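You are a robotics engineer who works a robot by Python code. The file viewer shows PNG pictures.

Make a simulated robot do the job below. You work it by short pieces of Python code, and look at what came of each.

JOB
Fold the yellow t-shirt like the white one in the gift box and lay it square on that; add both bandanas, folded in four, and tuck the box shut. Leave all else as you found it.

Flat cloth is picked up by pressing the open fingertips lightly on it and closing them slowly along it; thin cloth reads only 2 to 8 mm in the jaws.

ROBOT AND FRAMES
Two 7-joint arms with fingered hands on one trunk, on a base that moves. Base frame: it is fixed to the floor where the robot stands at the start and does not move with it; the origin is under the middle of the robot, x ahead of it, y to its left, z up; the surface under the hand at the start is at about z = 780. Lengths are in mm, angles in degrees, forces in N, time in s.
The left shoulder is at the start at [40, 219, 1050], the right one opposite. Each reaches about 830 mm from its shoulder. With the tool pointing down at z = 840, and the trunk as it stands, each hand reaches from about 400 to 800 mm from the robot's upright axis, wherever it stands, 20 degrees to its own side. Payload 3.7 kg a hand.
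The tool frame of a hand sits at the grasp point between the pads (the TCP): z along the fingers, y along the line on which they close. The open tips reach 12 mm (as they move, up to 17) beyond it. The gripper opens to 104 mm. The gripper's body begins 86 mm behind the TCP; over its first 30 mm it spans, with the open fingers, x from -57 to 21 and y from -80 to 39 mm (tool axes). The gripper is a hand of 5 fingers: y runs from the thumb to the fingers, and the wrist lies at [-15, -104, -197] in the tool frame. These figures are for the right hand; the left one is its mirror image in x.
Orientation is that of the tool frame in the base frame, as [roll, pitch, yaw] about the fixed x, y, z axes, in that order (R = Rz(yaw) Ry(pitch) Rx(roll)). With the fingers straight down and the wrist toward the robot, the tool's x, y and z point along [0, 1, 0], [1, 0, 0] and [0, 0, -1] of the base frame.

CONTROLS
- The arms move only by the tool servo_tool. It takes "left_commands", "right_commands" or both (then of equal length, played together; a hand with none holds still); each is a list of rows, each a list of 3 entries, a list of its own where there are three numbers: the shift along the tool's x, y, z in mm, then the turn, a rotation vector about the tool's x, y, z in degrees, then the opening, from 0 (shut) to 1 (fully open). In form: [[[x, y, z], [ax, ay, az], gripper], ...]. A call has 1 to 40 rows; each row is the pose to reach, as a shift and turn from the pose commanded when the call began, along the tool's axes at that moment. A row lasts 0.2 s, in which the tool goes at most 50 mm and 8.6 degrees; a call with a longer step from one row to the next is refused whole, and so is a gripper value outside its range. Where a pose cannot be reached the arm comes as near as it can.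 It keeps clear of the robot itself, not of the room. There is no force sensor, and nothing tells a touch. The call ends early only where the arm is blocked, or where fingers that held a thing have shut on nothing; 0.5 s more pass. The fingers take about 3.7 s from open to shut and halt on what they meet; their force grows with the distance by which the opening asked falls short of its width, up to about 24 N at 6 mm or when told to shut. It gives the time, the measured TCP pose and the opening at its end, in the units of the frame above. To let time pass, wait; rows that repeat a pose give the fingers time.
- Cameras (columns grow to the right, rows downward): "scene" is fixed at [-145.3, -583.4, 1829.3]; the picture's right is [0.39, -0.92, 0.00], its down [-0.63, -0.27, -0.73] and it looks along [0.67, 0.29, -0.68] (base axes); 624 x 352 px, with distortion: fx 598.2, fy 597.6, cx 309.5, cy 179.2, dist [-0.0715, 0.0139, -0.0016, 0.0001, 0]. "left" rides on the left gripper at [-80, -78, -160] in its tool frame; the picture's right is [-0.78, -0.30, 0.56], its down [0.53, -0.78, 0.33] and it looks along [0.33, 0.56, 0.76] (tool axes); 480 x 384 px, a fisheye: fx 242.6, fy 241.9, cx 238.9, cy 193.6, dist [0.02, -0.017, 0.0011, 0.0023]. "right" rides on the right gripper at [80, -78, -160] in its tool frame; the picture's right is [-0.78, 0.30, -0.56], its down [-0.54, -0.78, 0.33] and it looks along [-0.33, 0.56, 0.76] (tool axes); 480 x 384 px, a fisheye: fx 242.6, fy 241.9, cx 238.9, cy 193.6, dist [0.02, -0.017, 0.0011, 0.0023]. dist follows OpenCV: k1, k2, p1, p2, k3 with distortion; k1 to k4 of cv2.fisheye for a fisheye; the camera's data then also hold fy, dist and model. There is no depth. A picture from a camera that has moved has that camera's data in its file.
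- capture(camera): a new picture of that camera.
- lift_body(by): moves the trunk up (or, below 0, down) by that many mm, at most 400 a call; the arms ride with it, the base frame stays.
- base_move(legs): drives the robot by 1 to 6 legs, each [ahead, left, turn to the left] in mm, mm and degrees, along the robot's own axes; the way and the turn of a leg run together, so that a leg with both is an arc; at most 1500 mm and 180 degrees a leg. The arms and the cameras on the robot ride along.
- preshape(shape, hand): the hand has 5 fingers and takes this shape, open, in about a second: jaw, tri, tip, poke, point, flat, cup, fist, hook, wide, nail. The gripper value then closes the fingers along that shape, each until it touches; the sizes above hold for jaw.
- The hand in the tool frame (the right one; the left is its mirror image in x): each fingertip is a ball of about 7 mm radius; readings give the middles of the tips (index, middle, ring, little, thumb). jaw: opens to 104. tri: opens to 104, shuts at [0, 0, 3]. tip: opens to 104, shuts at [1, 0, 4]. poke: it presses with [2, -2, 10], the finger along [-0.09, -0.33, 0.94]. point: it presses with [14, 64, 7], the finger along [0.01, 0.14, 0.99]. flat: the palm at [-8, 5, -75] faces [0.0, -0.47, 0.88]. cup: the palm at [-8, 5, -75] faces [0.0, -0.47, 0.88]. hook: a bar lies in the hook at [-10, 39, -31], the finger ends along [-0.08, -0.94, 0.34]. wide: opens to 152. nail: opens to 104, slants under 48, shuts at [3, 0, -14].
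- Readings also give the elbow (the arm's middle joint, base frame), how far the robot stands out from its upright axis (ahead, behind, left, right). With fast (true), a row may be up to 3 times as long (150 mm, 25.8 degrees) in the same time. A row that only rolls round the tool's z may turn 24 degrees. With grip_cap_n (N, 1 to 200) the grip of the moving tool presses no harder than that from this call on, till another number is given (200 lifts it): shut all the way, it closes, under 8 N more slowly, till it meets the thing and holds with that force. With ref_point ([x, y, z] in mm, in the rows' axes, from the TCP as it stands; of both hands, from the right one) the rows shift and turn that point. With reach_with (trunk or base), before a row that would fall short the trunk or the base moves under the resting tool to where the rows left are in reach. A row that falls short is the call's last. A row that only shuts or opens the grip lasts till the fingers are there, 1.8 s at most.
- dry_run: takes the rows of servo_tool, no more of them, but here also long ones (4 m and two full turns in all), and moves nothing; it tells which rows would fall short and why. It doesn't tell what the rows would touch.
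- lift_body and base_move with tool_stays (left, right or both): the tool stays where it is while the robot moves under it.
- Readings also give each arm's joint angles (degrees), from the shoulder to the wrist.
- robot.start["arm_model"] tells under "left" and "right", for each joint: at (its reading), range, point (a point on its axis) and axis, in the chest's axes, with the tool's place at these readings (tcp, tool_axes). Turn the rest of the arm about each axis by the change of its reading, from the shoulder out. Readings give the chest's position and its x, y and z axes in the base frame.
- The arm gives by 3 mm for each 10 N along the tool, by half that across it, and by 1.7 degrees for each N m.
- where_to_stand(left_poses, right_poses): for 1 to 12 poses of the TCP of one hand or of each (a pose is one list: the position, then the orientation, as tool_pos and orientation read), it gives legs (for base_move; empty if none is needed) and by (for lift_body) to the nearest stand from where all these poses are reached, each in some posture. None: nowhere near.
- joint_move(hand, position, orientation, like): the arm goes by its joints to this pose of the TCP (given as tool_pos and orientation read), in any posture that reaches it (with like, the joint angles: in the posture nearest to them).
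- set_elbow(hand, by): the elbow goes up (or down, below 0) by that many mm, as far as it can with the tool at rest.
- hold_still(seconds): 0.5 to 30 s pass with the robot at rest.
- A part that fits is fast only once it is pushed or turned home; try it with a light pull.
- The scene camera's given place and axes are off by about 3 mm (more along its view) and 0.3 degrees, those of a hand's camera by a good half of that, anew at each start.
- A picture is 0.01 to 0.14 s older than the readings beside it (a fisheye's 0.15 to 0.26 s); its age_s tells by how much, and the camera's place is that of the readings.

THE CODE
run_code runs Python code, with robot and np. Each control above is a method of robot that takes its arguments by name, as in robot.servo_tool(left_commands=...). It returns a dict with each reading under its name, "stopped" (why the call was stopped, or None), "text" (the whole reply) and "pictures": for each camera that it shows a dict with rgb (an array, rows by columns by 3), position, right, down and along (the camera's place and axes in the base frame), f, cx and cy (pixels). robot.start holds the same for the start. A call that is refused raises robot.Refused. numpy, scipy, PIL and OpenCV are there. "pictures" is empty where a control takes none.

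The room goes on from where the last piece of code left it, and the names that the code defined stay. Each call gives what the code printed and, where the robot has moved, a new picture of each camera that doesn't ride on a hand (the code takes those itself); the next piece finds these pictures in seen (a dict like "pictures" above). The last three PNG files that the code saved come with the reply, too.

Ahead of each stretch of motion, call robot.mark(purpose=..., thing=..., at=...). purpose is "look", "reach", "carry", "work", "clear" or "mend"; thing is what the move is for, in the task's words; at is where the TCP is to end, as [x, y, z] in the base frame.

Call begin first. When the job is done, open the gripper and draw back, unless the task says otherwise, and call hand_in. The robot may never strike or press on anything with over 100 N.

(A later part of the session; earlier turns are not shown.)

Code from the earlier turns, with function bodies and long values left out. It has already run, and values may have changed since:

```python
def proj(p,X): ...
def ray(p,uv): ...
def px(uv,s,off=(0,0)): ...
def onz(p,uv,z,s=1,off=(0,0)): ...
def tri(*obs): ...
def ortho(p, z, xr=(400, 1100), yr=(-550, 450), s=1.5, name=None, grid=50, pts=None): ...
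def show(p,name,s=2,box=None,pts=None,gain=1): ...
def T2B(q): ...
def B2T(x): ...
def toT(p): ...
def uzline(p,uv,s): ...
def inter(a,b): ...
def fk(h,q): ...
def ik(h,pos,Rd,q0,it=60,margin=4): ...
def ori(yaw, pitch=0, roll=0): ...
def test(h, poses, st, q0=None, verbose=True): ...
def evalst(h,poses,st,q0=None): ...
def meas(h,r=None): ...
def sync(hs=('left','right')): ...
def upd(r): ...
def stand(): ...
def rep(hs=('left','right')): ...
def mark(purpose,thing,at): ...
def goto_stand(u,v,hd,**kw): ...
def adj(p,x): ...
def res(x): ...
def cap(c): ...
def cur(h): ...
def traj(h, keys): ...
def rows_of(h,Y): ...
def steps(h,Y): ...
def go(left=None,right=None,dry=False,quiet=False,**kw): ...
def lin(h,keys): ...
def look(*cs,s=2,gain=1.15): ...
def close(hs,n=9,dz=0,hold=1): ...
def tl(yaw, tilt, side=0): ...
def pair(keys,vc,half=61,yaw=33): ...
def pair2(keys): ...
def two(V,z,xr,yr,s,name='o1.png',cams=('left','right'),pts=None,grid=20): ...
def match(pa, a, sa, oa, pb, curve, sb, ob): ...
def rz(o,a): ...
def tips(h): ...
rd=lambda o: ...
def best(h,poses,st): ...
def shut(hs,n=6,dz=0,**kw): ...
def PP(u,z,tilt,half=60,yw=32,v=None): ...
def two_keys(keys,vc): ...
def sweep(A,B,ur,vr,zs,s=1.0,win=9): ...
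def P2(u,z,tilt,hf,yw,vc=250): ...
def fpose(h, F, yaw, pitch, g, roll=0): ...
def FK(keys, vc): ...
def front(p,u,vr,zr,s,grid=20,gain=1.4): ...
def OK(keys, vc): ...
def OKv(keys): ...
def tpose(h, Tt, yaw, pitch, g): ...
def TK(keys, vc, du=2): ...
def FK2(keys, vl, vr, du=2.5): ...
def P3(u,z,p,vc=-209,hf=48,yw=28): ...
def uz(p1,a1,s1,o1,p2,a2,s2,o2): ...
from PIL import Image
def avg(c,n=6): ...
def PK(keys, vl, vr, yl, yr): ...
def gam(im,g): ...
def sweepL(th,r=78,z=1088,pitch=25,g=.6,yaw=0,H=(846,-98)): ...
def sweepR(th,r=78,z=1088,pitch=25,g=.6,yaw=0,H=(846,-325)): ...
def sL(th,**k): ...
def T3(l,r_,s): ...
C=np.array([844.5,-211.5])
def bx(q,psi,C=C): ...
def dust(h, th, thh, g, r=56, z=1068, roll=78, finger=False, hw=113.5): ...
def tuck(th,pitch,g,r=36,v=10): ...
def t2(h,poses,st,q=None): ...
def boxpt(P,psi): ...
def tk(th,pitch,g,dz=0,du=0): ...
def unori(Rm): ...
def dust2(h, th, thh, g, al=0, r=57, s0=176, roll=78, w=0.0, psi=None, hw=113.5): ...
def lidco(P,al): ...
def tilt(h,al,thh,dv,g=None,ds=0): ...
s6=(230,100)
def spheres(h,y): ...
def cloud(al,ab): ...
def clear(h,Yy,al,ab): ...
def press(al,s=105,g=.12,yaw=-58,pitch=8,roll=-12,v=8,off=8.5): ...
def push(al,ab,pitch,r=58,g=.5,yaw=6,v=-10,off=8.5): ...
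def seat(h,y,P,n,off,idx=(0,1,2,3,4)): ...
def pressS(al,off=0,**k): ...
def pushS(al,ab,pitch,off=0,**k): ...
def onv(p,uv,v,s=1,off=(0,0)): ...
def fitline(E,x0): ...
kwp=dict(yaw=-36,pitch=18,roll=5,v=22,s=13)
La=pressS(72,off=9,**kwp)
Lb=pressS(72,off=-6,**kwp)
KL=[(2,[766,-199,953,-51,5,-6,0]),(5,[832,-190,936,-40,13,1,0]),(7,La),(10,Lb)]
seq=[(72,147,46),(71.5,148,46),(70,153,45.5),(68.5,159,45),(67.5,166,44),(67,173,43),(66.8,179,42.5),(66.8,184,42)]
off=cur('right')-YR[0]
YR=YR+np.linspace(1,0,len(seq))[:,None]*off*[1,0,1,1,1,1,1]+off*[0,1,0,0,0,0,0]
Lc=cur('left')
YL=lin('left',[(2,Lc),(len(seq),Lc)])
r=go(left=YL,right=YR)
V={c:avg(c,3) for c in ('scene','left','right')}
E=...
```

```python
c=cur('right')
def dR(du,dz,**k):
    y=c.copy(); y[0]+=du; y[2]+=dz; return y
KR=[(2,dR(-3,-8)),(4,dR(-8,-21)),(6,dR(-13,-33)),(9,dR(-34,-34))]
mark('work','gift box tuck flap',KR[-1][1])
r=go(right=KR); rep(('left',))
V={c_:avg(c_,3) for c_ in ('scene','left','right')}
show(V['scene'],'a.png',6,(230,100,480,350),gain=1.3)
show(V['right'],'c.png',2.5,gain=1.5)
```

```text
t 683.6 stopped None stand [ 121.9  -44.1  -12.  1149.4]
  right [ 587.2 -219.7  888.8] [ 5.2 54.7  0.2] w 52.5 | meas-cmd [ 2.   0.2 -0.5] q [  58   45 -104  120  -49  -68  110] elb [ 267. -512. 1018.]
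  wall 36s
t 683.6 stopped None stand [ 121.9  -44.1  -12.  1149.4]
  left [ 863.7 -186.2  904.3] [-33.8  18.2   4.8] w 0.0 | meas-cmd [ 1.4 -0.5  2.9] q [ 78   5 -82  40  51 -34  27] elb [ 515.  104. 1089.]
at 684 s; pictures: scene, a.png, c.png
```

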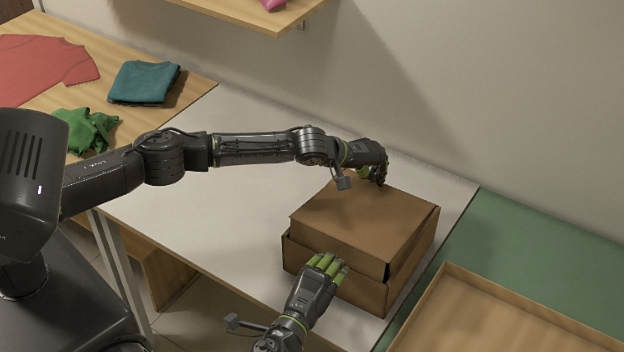

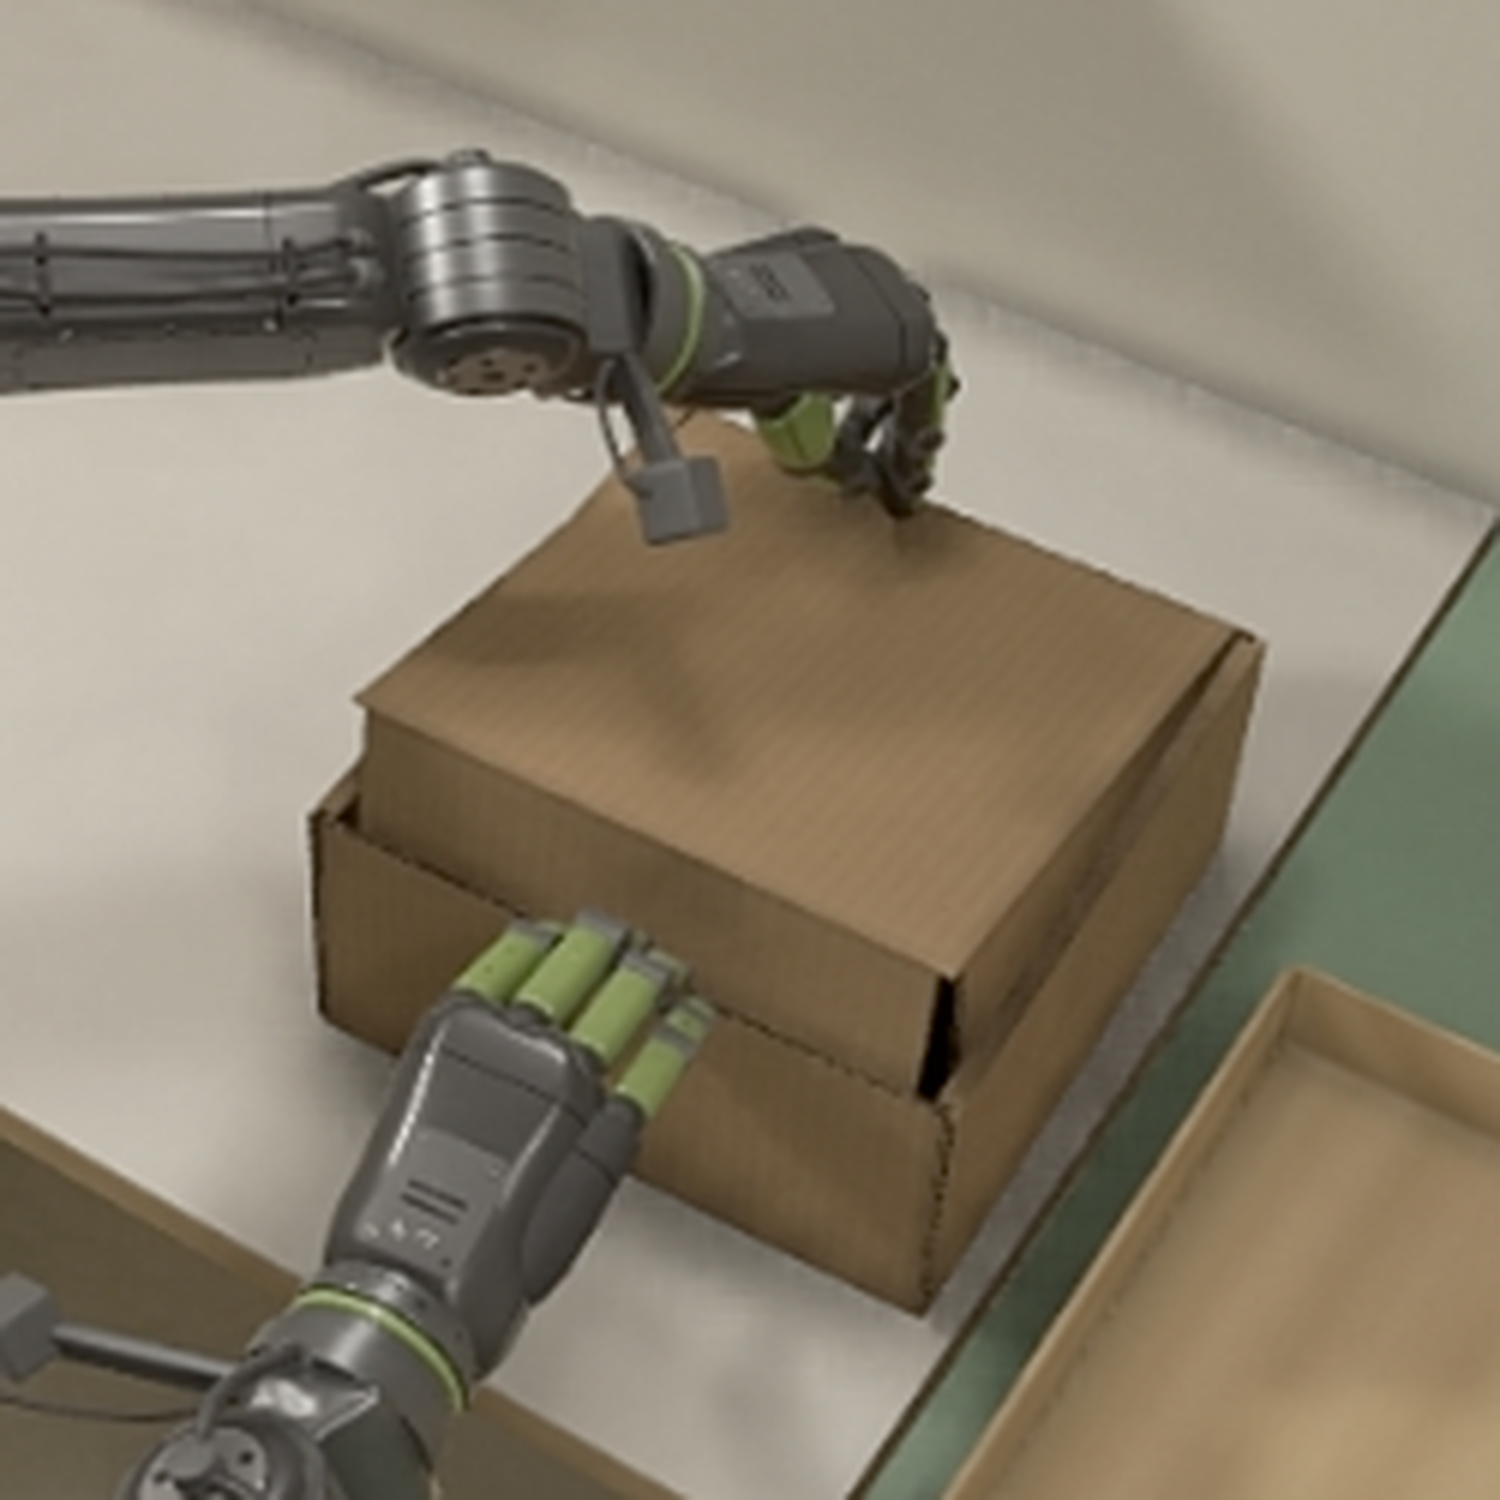

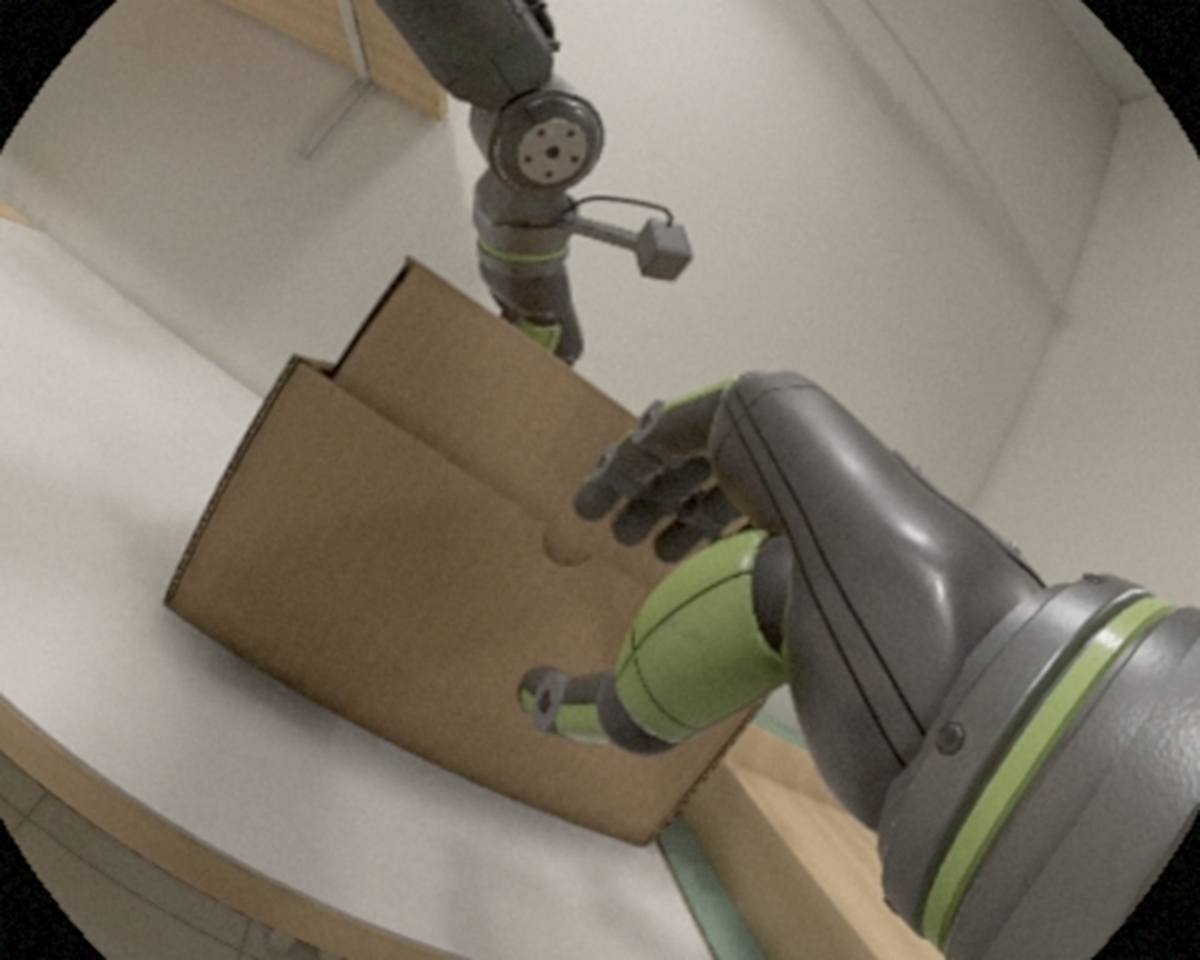

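```python
C[:]=[878.5,-216.8]; PSI=2.3
kq=dict(yaw=-48,pitch=4,roll=0,v=0,s=212)
KL=[(2,cur('left')+np.array([-8,0,20,-1,-2,0,0])),(6,[740,-208,962,-42,8,2,0]),(9,pressS(78,off=12,**kq)),(11,pressS(81,**kq)),(15,pressS(88,**kq)),(17,pressS(90.2,**kq))]
KR=[(5,[545,-255,900,6,52,0,.72]),(12,[525,-345,935,10,48,0,1])]
YL=traj('left',KL);YR=traj('right',KR); YR=np.vstack([YR]+[YR[-1:]]*(len(YL)-len(YR)))
print(clear('left',YL[:10],78,175),clear('right',YR,78,175),YL[-1].round(1))
r=robot.dry_run(left_commands=rows_of('left',YL),right_commands=rows_of('right',YR)); print(r['text'][:200])
if 'every row is in reach' in r['text']:
    mark('work','gift box lid',YL[-1])
    r=go(left=YL,right=YR)
    print(tips('left').round(1))
    V={c_:avg(c_,3) for c_ in ('scene','left','right')}
    show(V['scene'],'a.png',6,(230,100,480,350),gain=1.3)
    show(V['left'],'b.png',2.5,gain=1.5)
    show(V['right'],'c.png',2.5,gain=1.5)
```

```text
[(-1, 4), (10, 4), (18, 4), (25, 4), (28, 4), (26, 4), (21, 4), (15, 4), (12, 4), (2, 4)] [(20, 1), (28, 1), (37, 1), (44, 1), (49, 1), (53, 1), (56, 1), (59, 1), (62, 1), (65, 1), (68, 1), (69, 1), (69, 1), (69, 1), (69, 1), (69, 1), (69, 1)] [ 665.9 -215.9  903.3  -45.7    4.     0.     0. ]
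every row is in reach
left fingertips at the last pose, as now bent (base frame): [[613.0, -342.0, 898.0], [629.0, -331.0, 898.0], [642.0, -322.0, 903.0], [655.0, -315.0, 915.0], [619.0, -334.0, 903.0
t 688.9 stopped None stand [ 121.8  -44.1  -12.  1149.6]
  left [ 667.4 -216.4  903.3] [-45.7   3.8   0.1] w 0.7 | meas-cmd [ 1.5 -0.5 -0. ] q [ 78  16 -84  83  53 -58  40] elb [ 520.  164. 1090.]
  right [ 526.4 -345.   934.5] [ 9.9 47.8 -0.1] w 101.0 | meas-cmd [ 1.4  0.  -0.5] q [  65   79 -102  132  -49  -40  119] elb [ 122. -581. 1112.]
  wall 52s
[[ 661.8 -226.3  898.9]
 [ 676.4 -209.6  900.3]
 [ 690.  -199.9  903.9]
 [ 701.6 -190.6  915.7]
 [ 667.9 -215.6  906.3]]
at 689 s; pictures: scene, a.png, b.png, c.png
```

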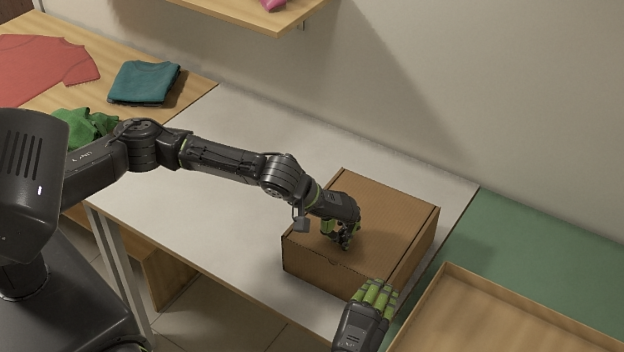

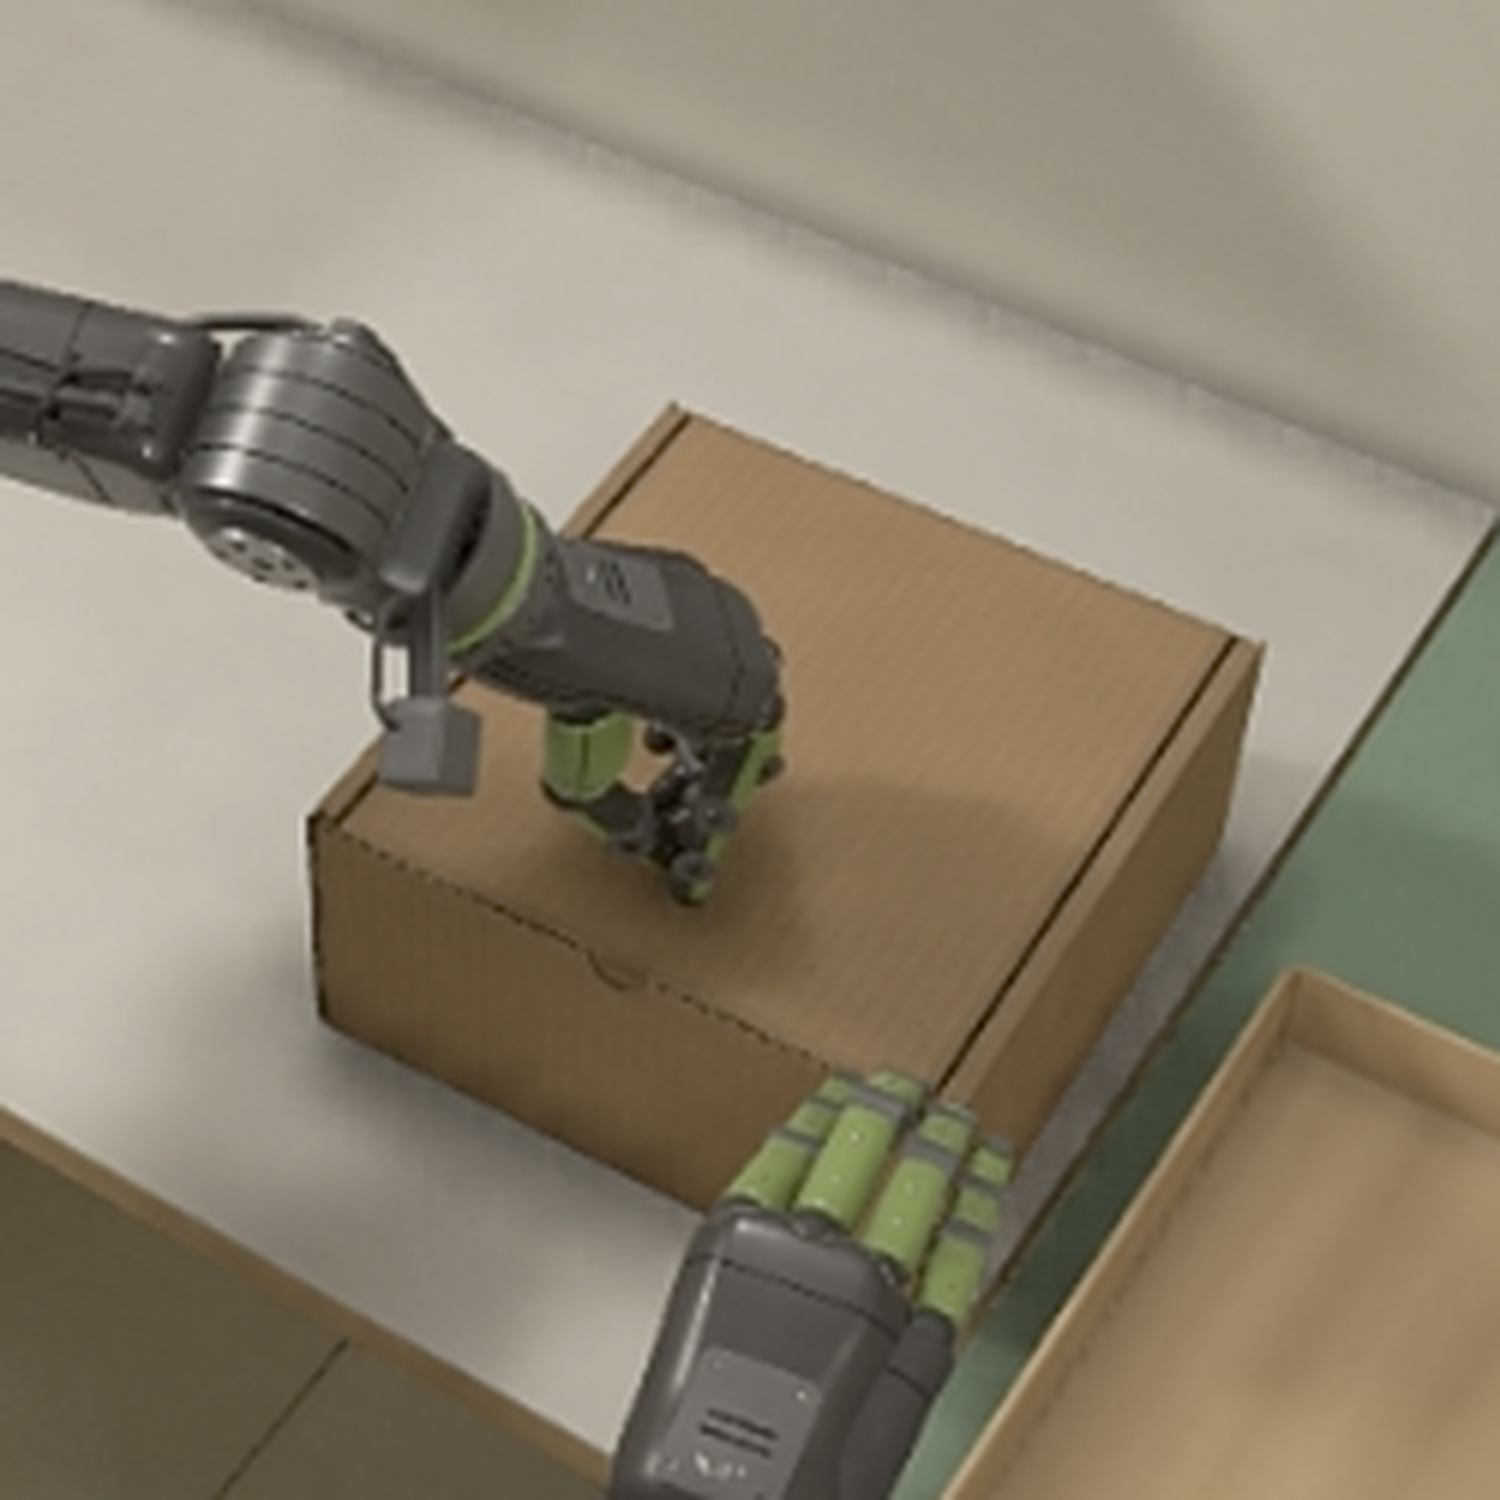

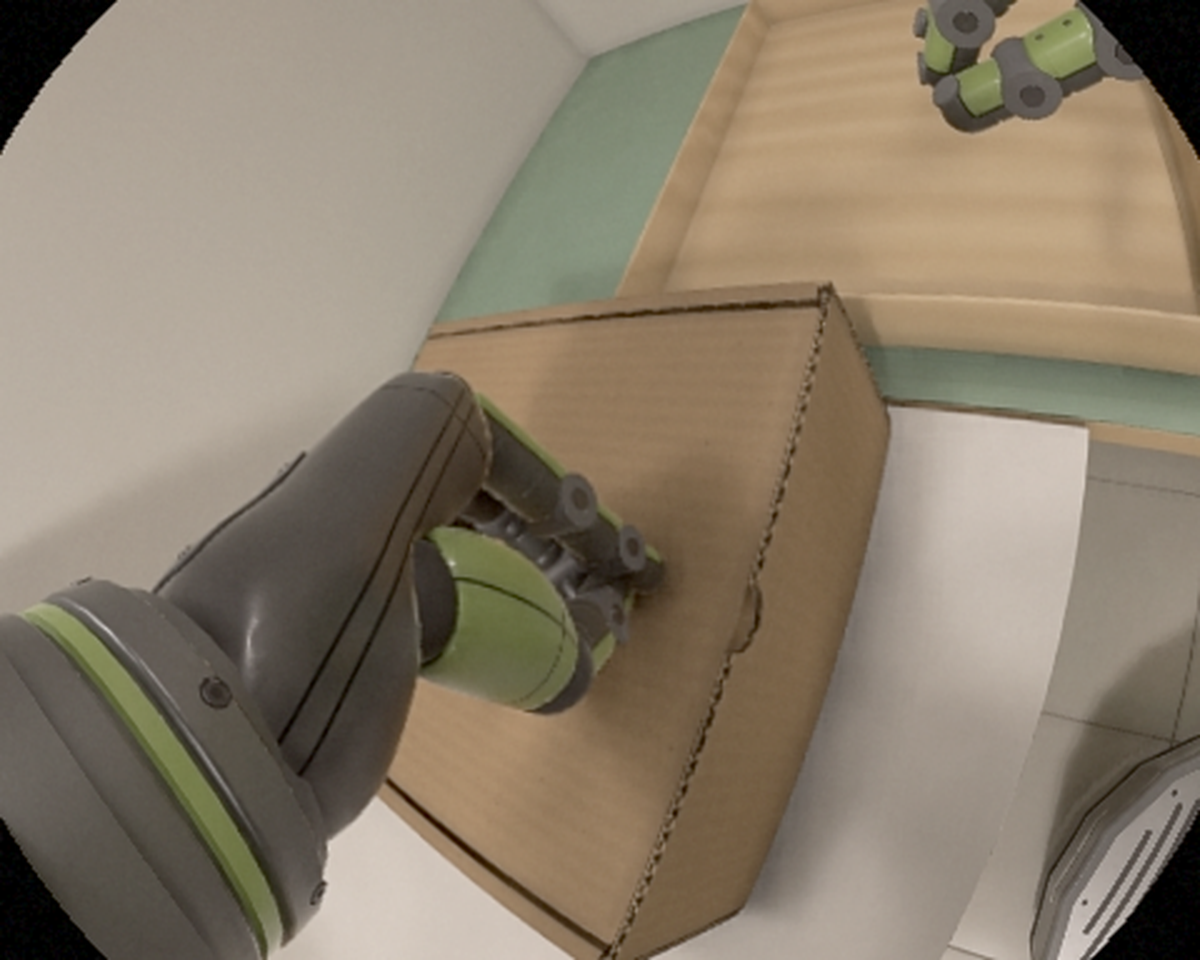

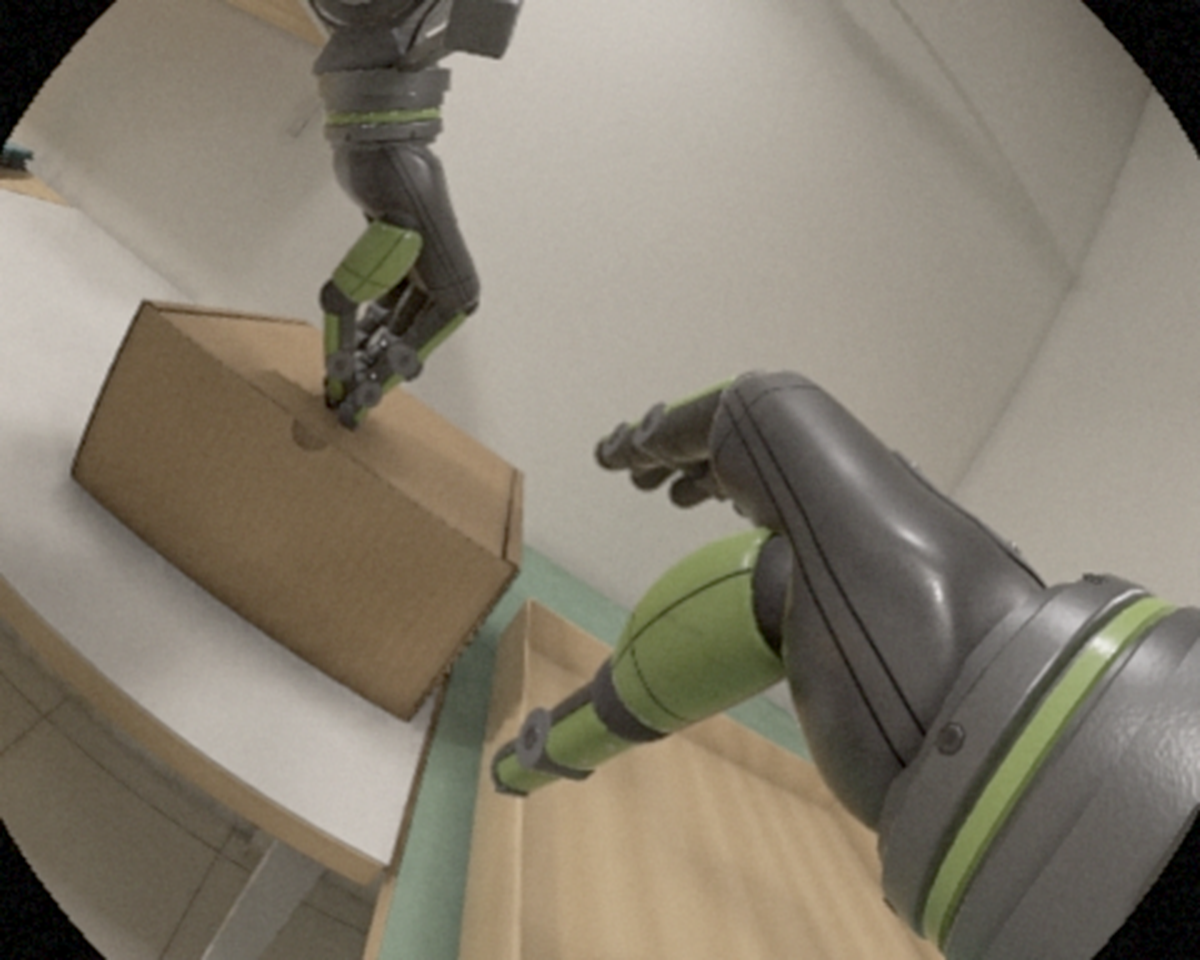

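```python
KL=[(3,[662,-208,945,-45,6,0,.1]),(9,[635,-110,1010,-40,15,0,.6]),(14,[620,-30,1020,-40,18,0,1])]
YL=traj('left',KL)
r=robot.dry_run(left_commands=rows_of('left',YL)); print(r['text'][:200])
if 'every row is in reach' in r['text']:
    mark('clear','gift box',YL[-1])
    r=go(left=YL); print(r['left_fingertips'])
    V={c_:avg(c_,4) for c_ in ('scene','left','right')}
    show(V['scene'],'a.png',6,(230,100,480,350),gain=1.3)
    show(V['left'],'b.png',2.5,gain=1.5)
    show(V['right'],'c.png',2.5,gain=1.5)
```

```text
every row is in reach
left fingertips at the last pose, as now bent (base frame): [[599.0, -153.0, 1017.0], [615.0, -137.0, 1017.0], [629.0, -128.0, 1021.0], [640.0, -117.0, 1033.0], [605.0, -142.0, 1
t 692.7 stopped None stand [ 121.8  -44.1  -12.  1149.7]
  left [ 621.4  -30.6 1020.2] [-39.7  18.   -0.3] w 103.0 | meas-cmd [ 1.4 -0.6  0.2] q [ 81  56 -74 127  51 -60  51] elb [ 450.  368. 1126.]
  wall 4s
[[-6.3, 56.6, 3.4], [11.5, 58.9, 4.0], [28.6, 58.1, 1.7], [42.9, 57.1, -19.6], [0.1, -60.7, 1.6]]
at 693 s; pictures: scene, a.png, b.png, c.png
```

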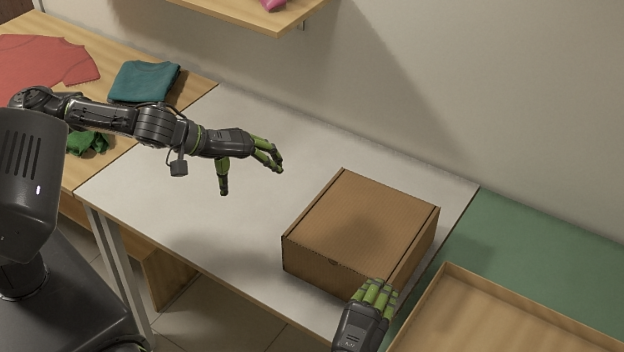

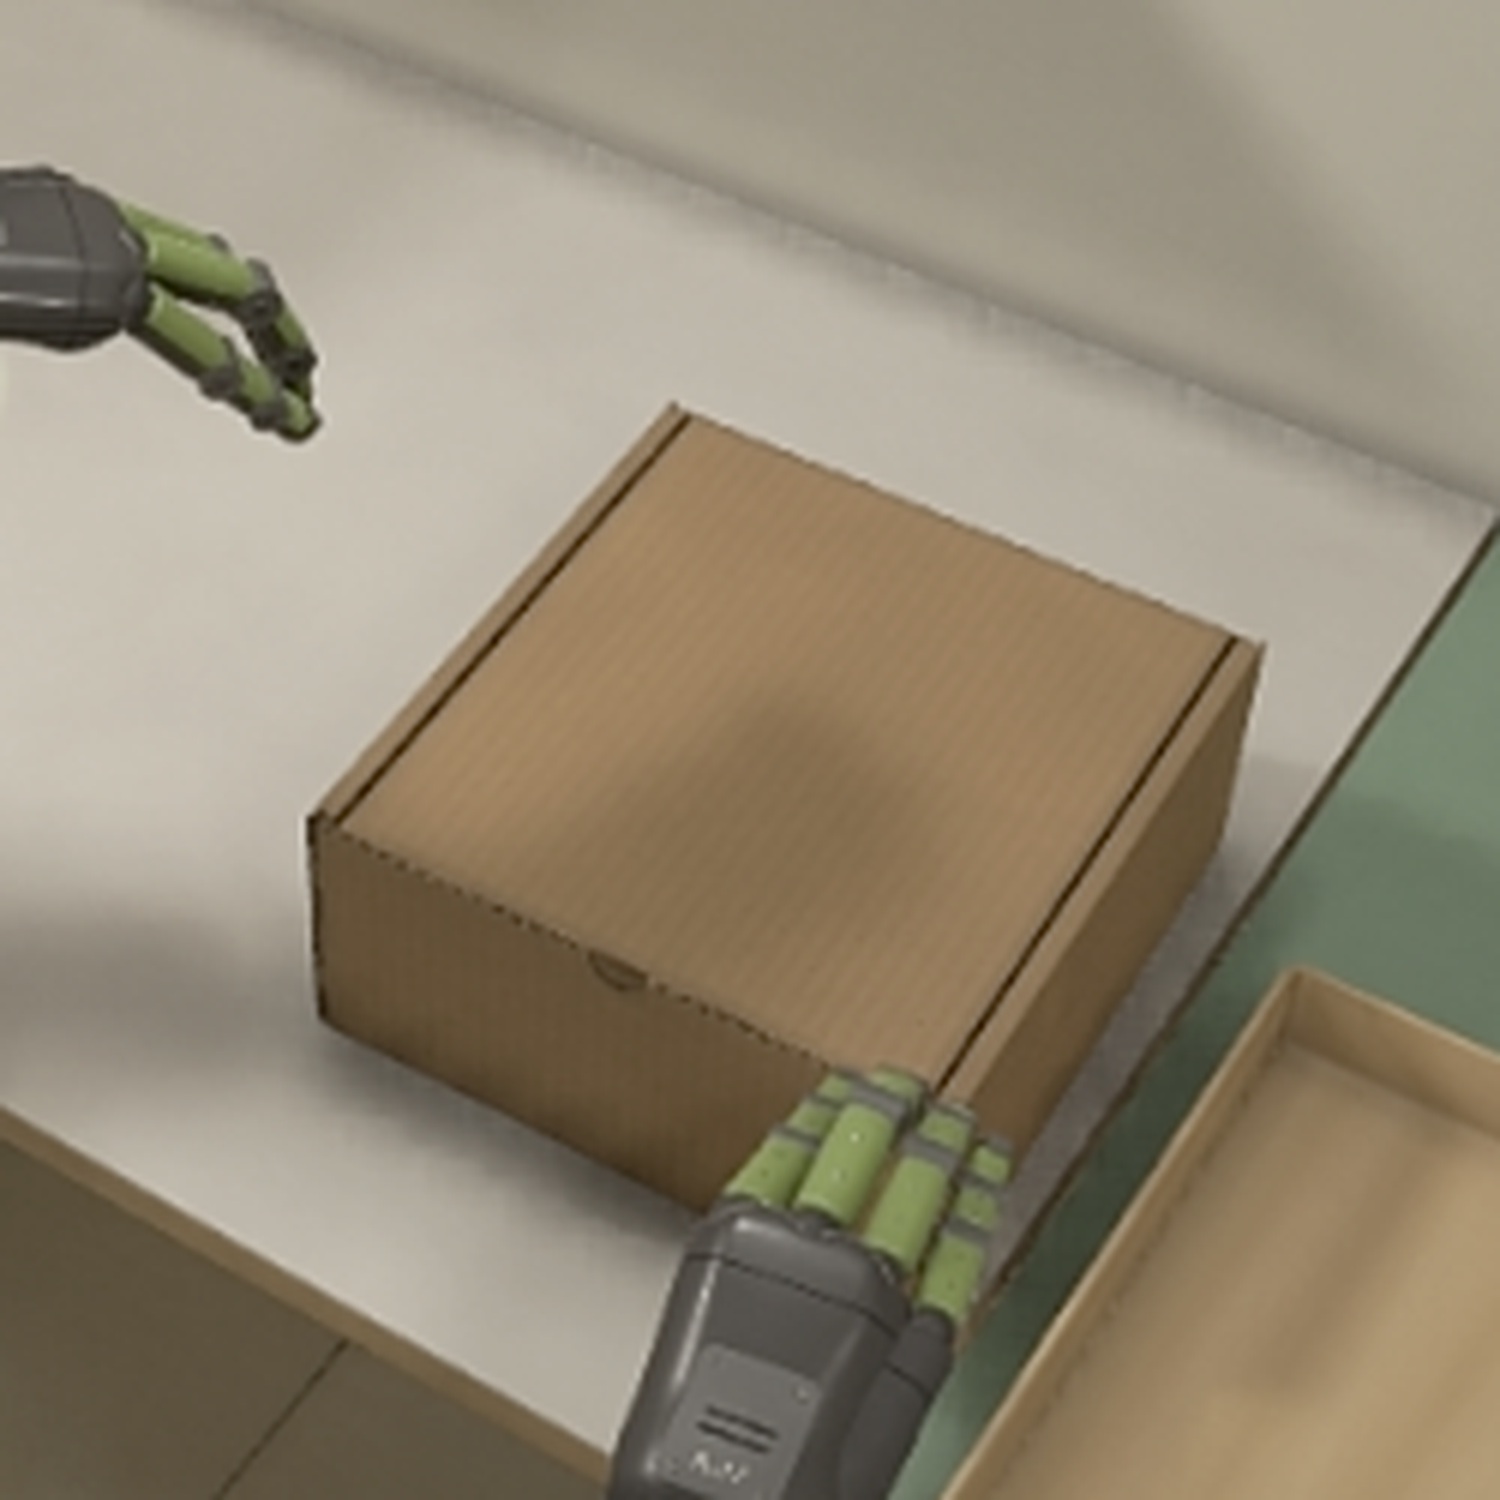

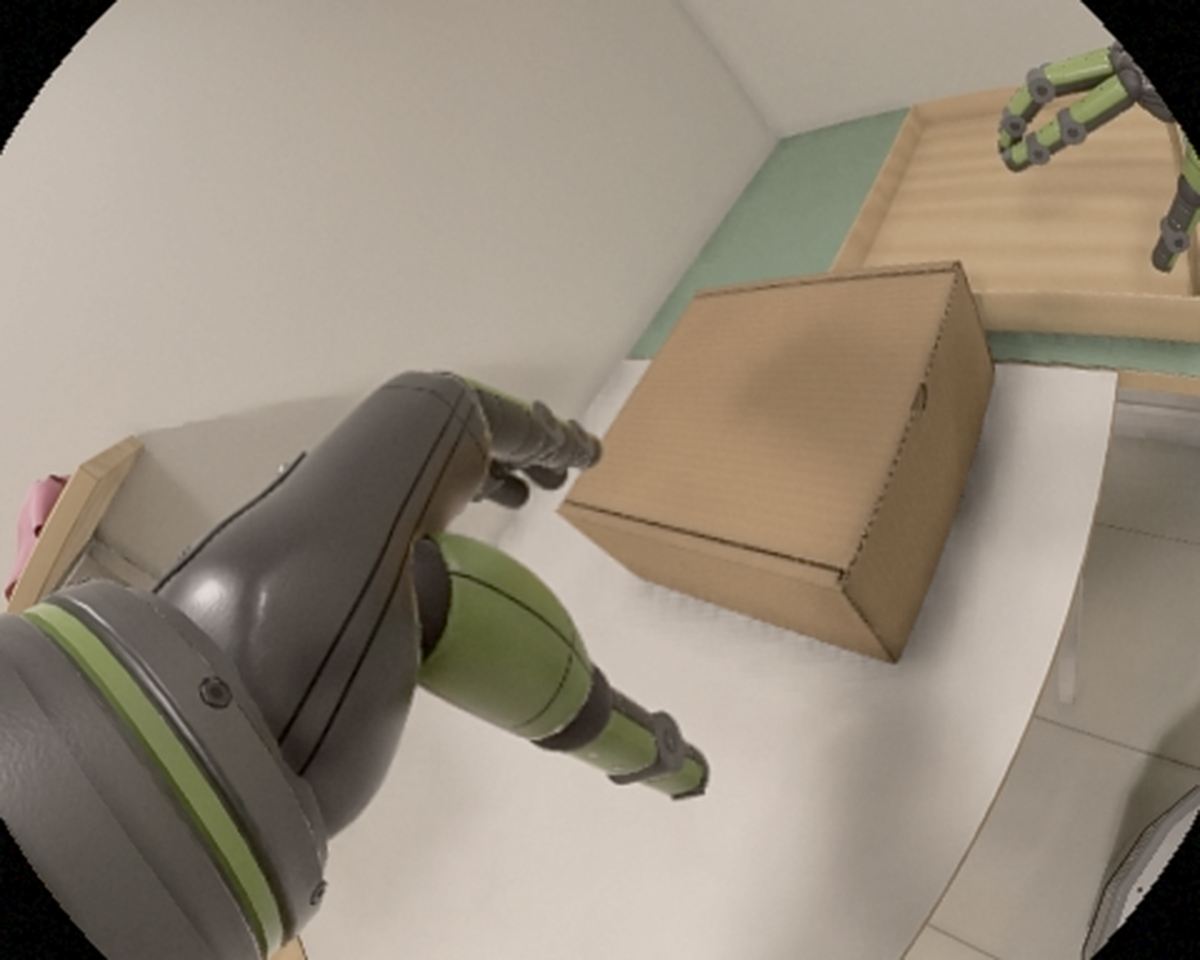

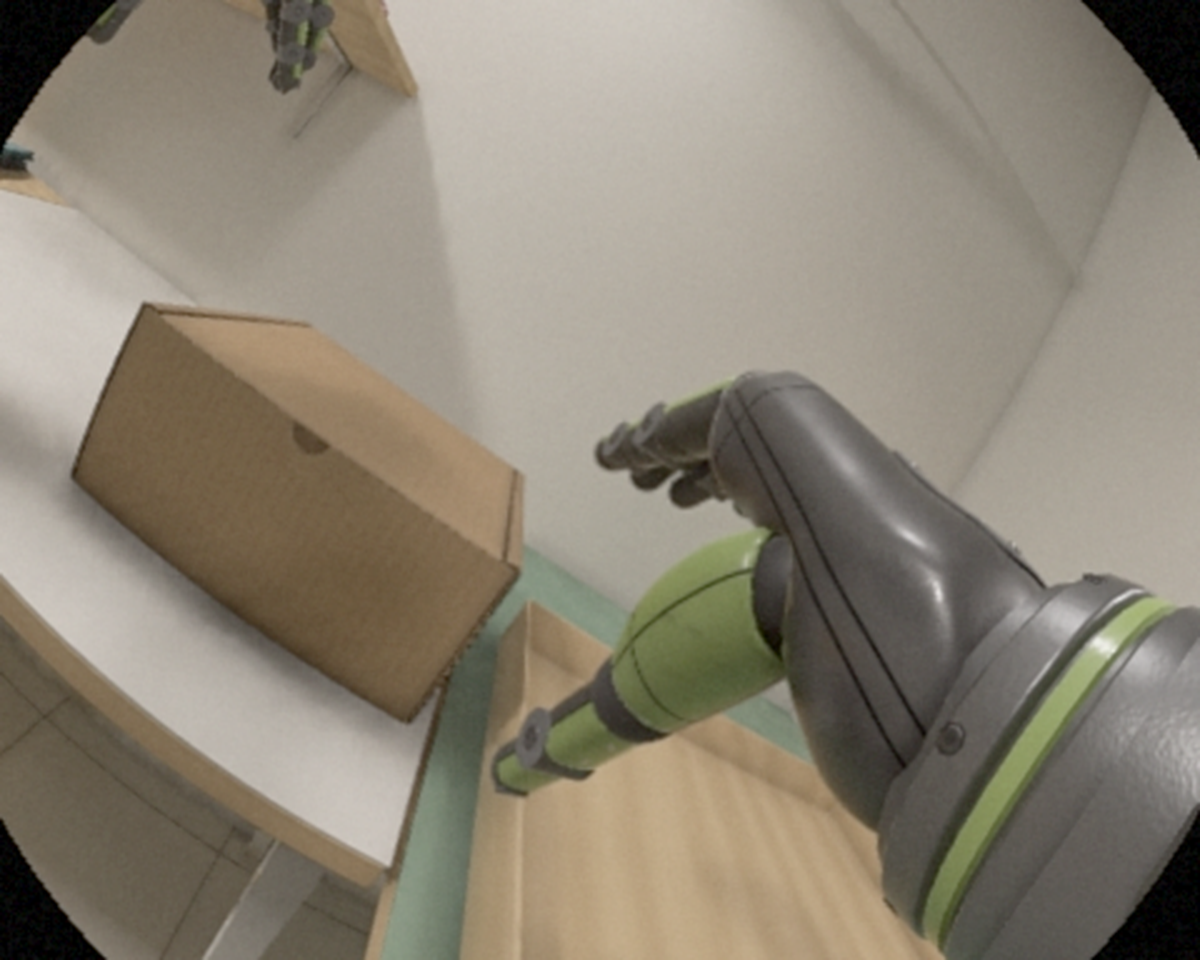

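```python
upd(robot.hold_still(seconds=5))
W=avg('scene',4); A=robot.start['pictures']['scene']['rgb']
Image.fromarray(np.vstack([np.array(Image.fromarray(x).resize((1560,880),Image.LANCZOS)) for x in (A,W['rgb'])])).save('a.png')
d=np.abs(W['rgb'].astype(int)-V['scene']['rgb']).max(2); print('change over the wait, box area: max',d[165:320,278:442].max(),'px>20:',(d[165:320,278:442]>20).sum())
cs=np.array([onz(W,q,893,6,s6) for q in ((309,814),(674,401),(1267,643))]); print(cs.round(1)); print('centre',((cs[0]+cs[2])/2).round(1))
Image.fromarray(np.hstack([np.array(Image.fromarray(x[150:340,240:520]).resize((980,665),Image.LANCZOS)) for x in (A,W['rgb'])])).save('b.png')
```

```text
change over the wait, box area: max 33 px>20: 4
[[ 624.7  -96.6  893. ]
 [ 878.8  -90.7  893. ]
 [ 884.5 -340.2  893. ]]
centre [ 754.6 -218.4  893. ]
at 698 s; pictures: scene, a.png, b.png
```

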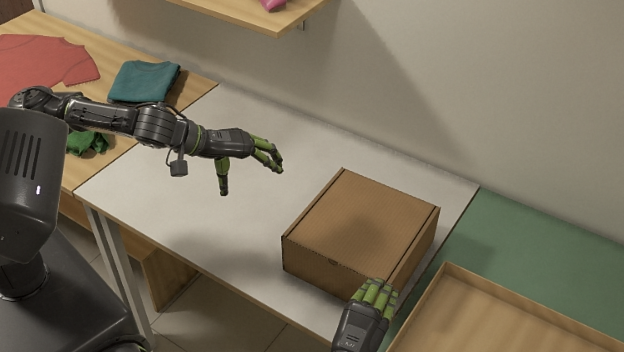

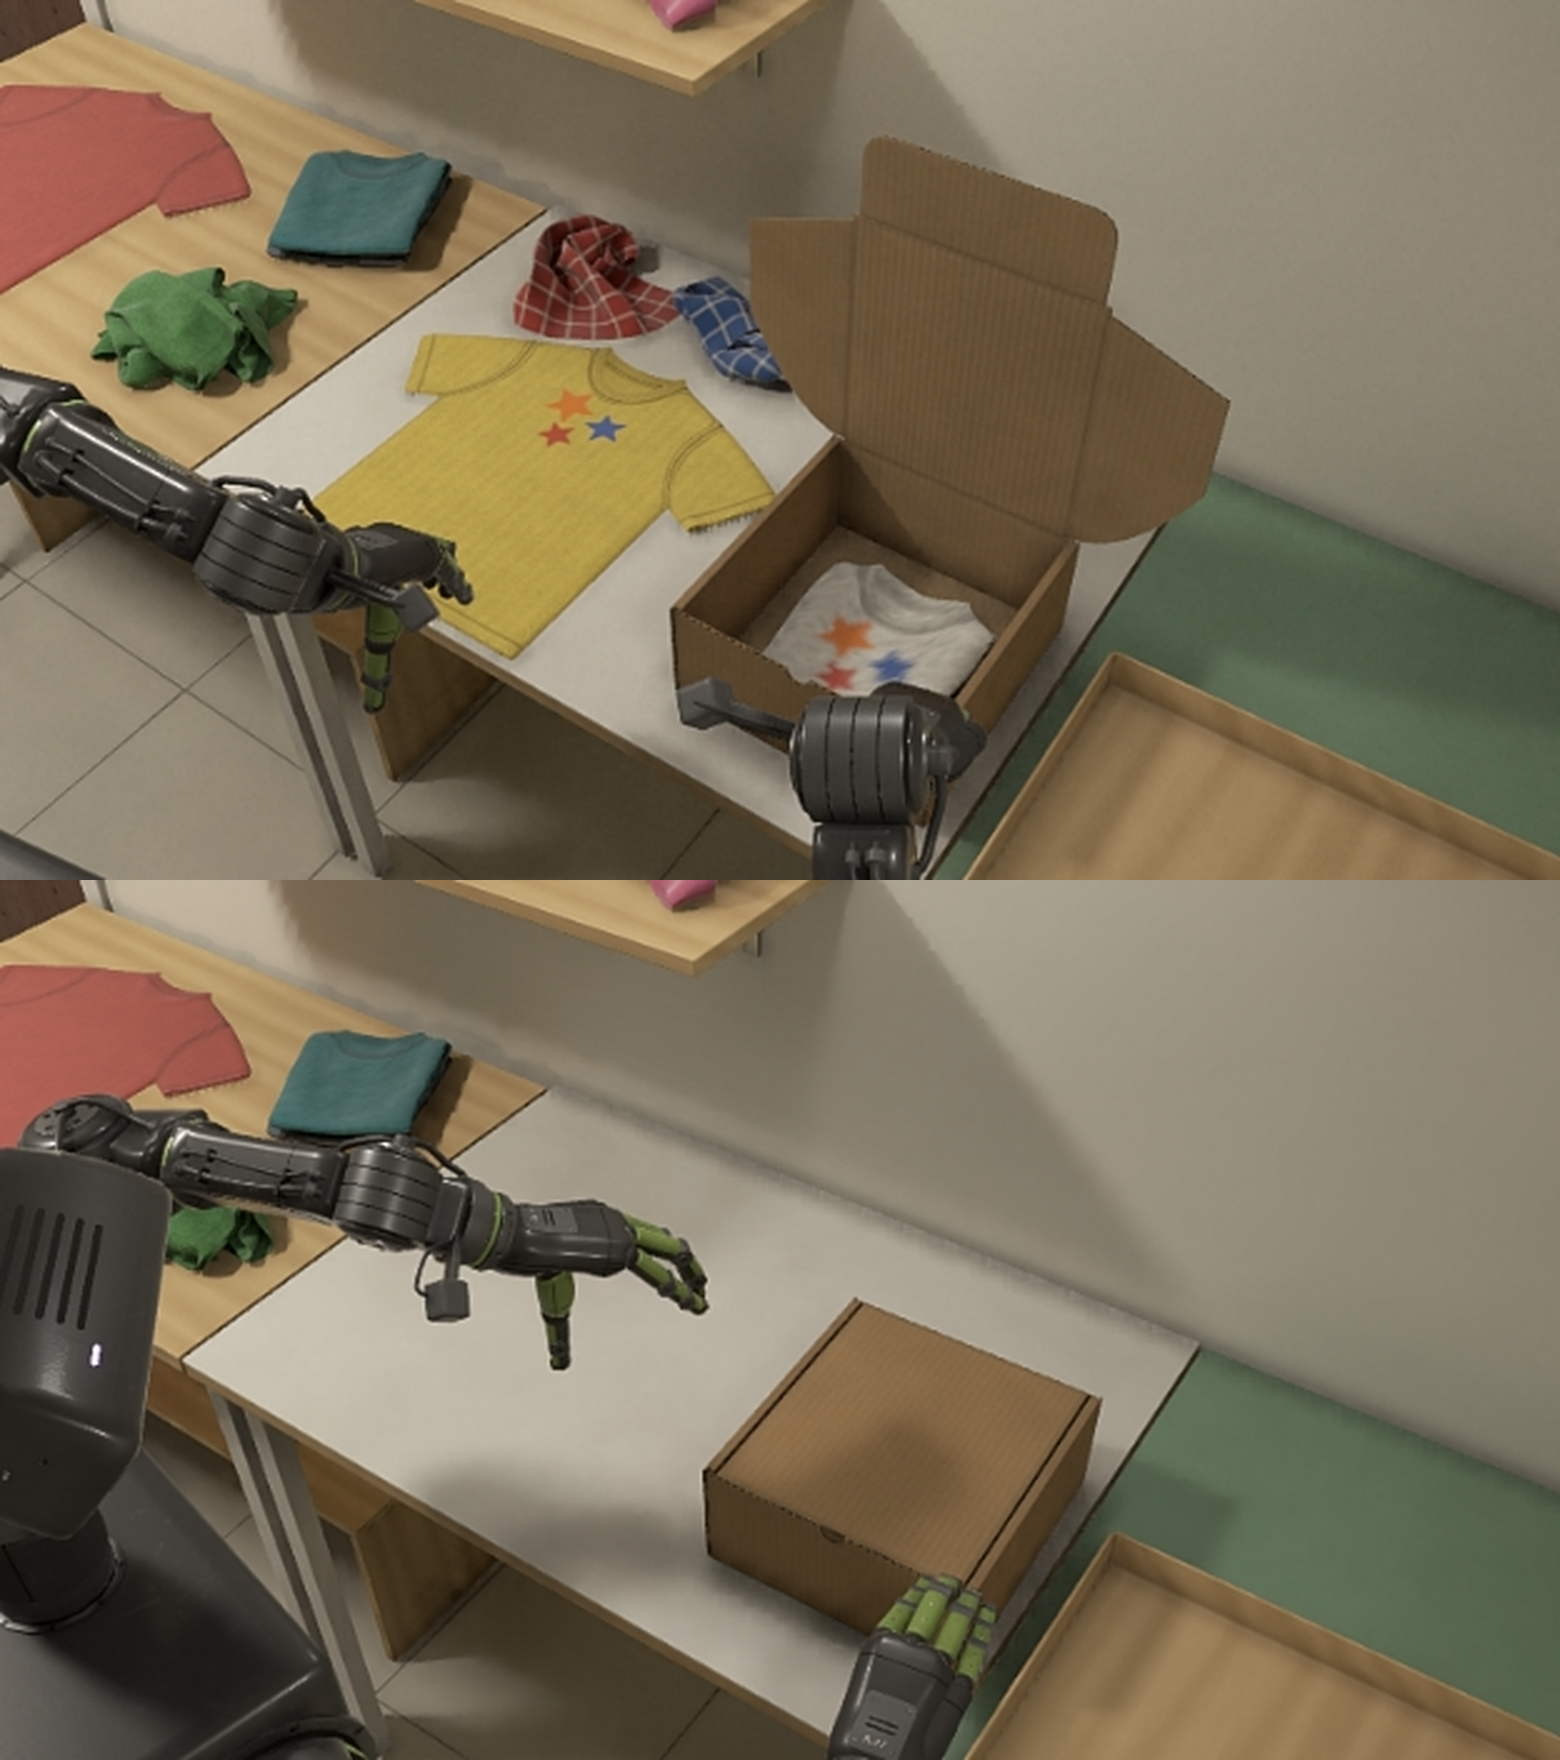

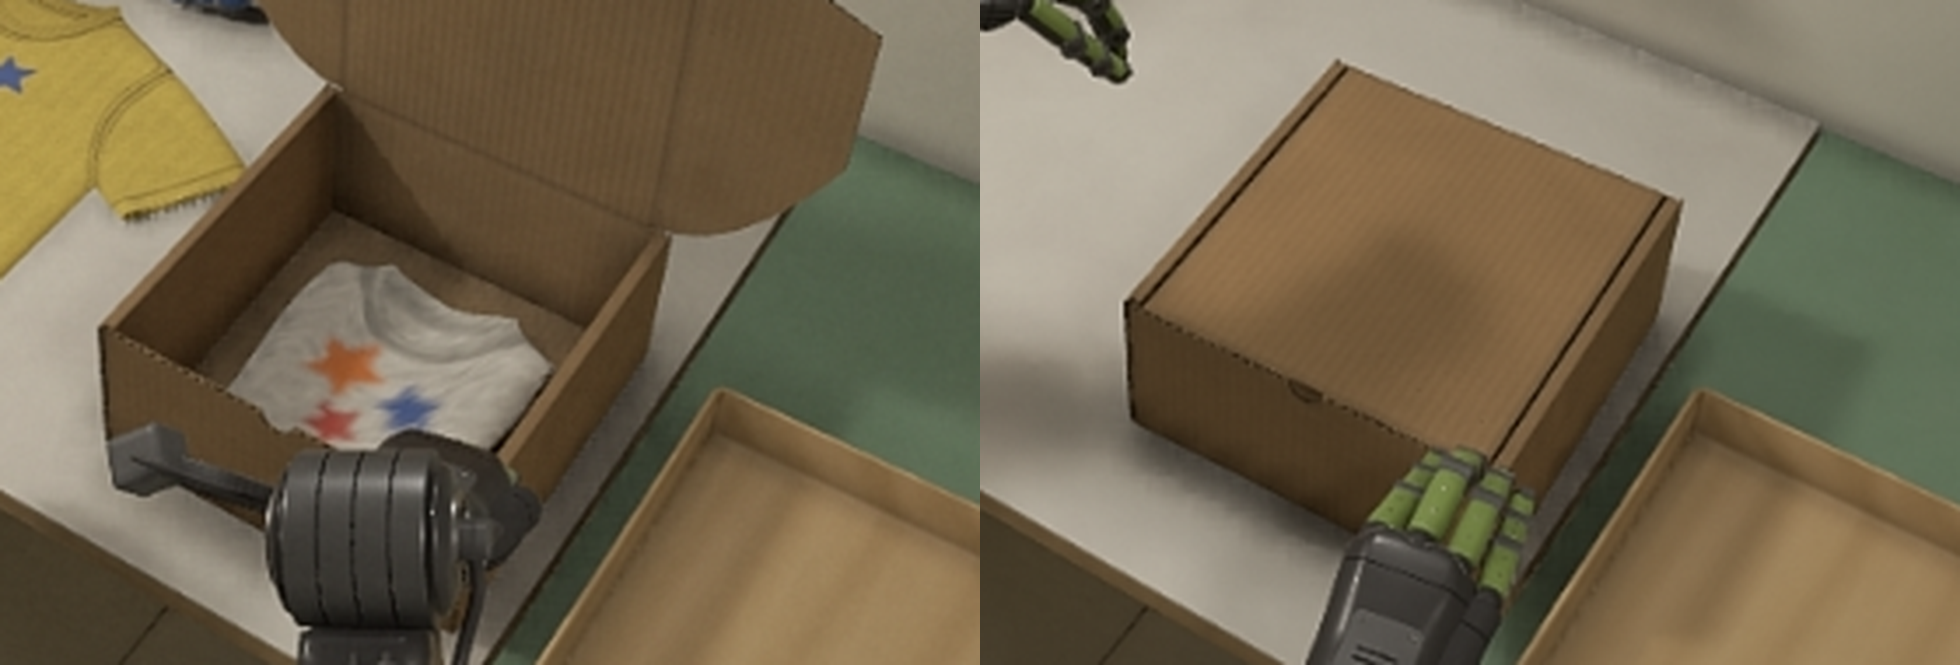

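Request:
hand_in()

```text
Handed in.
```

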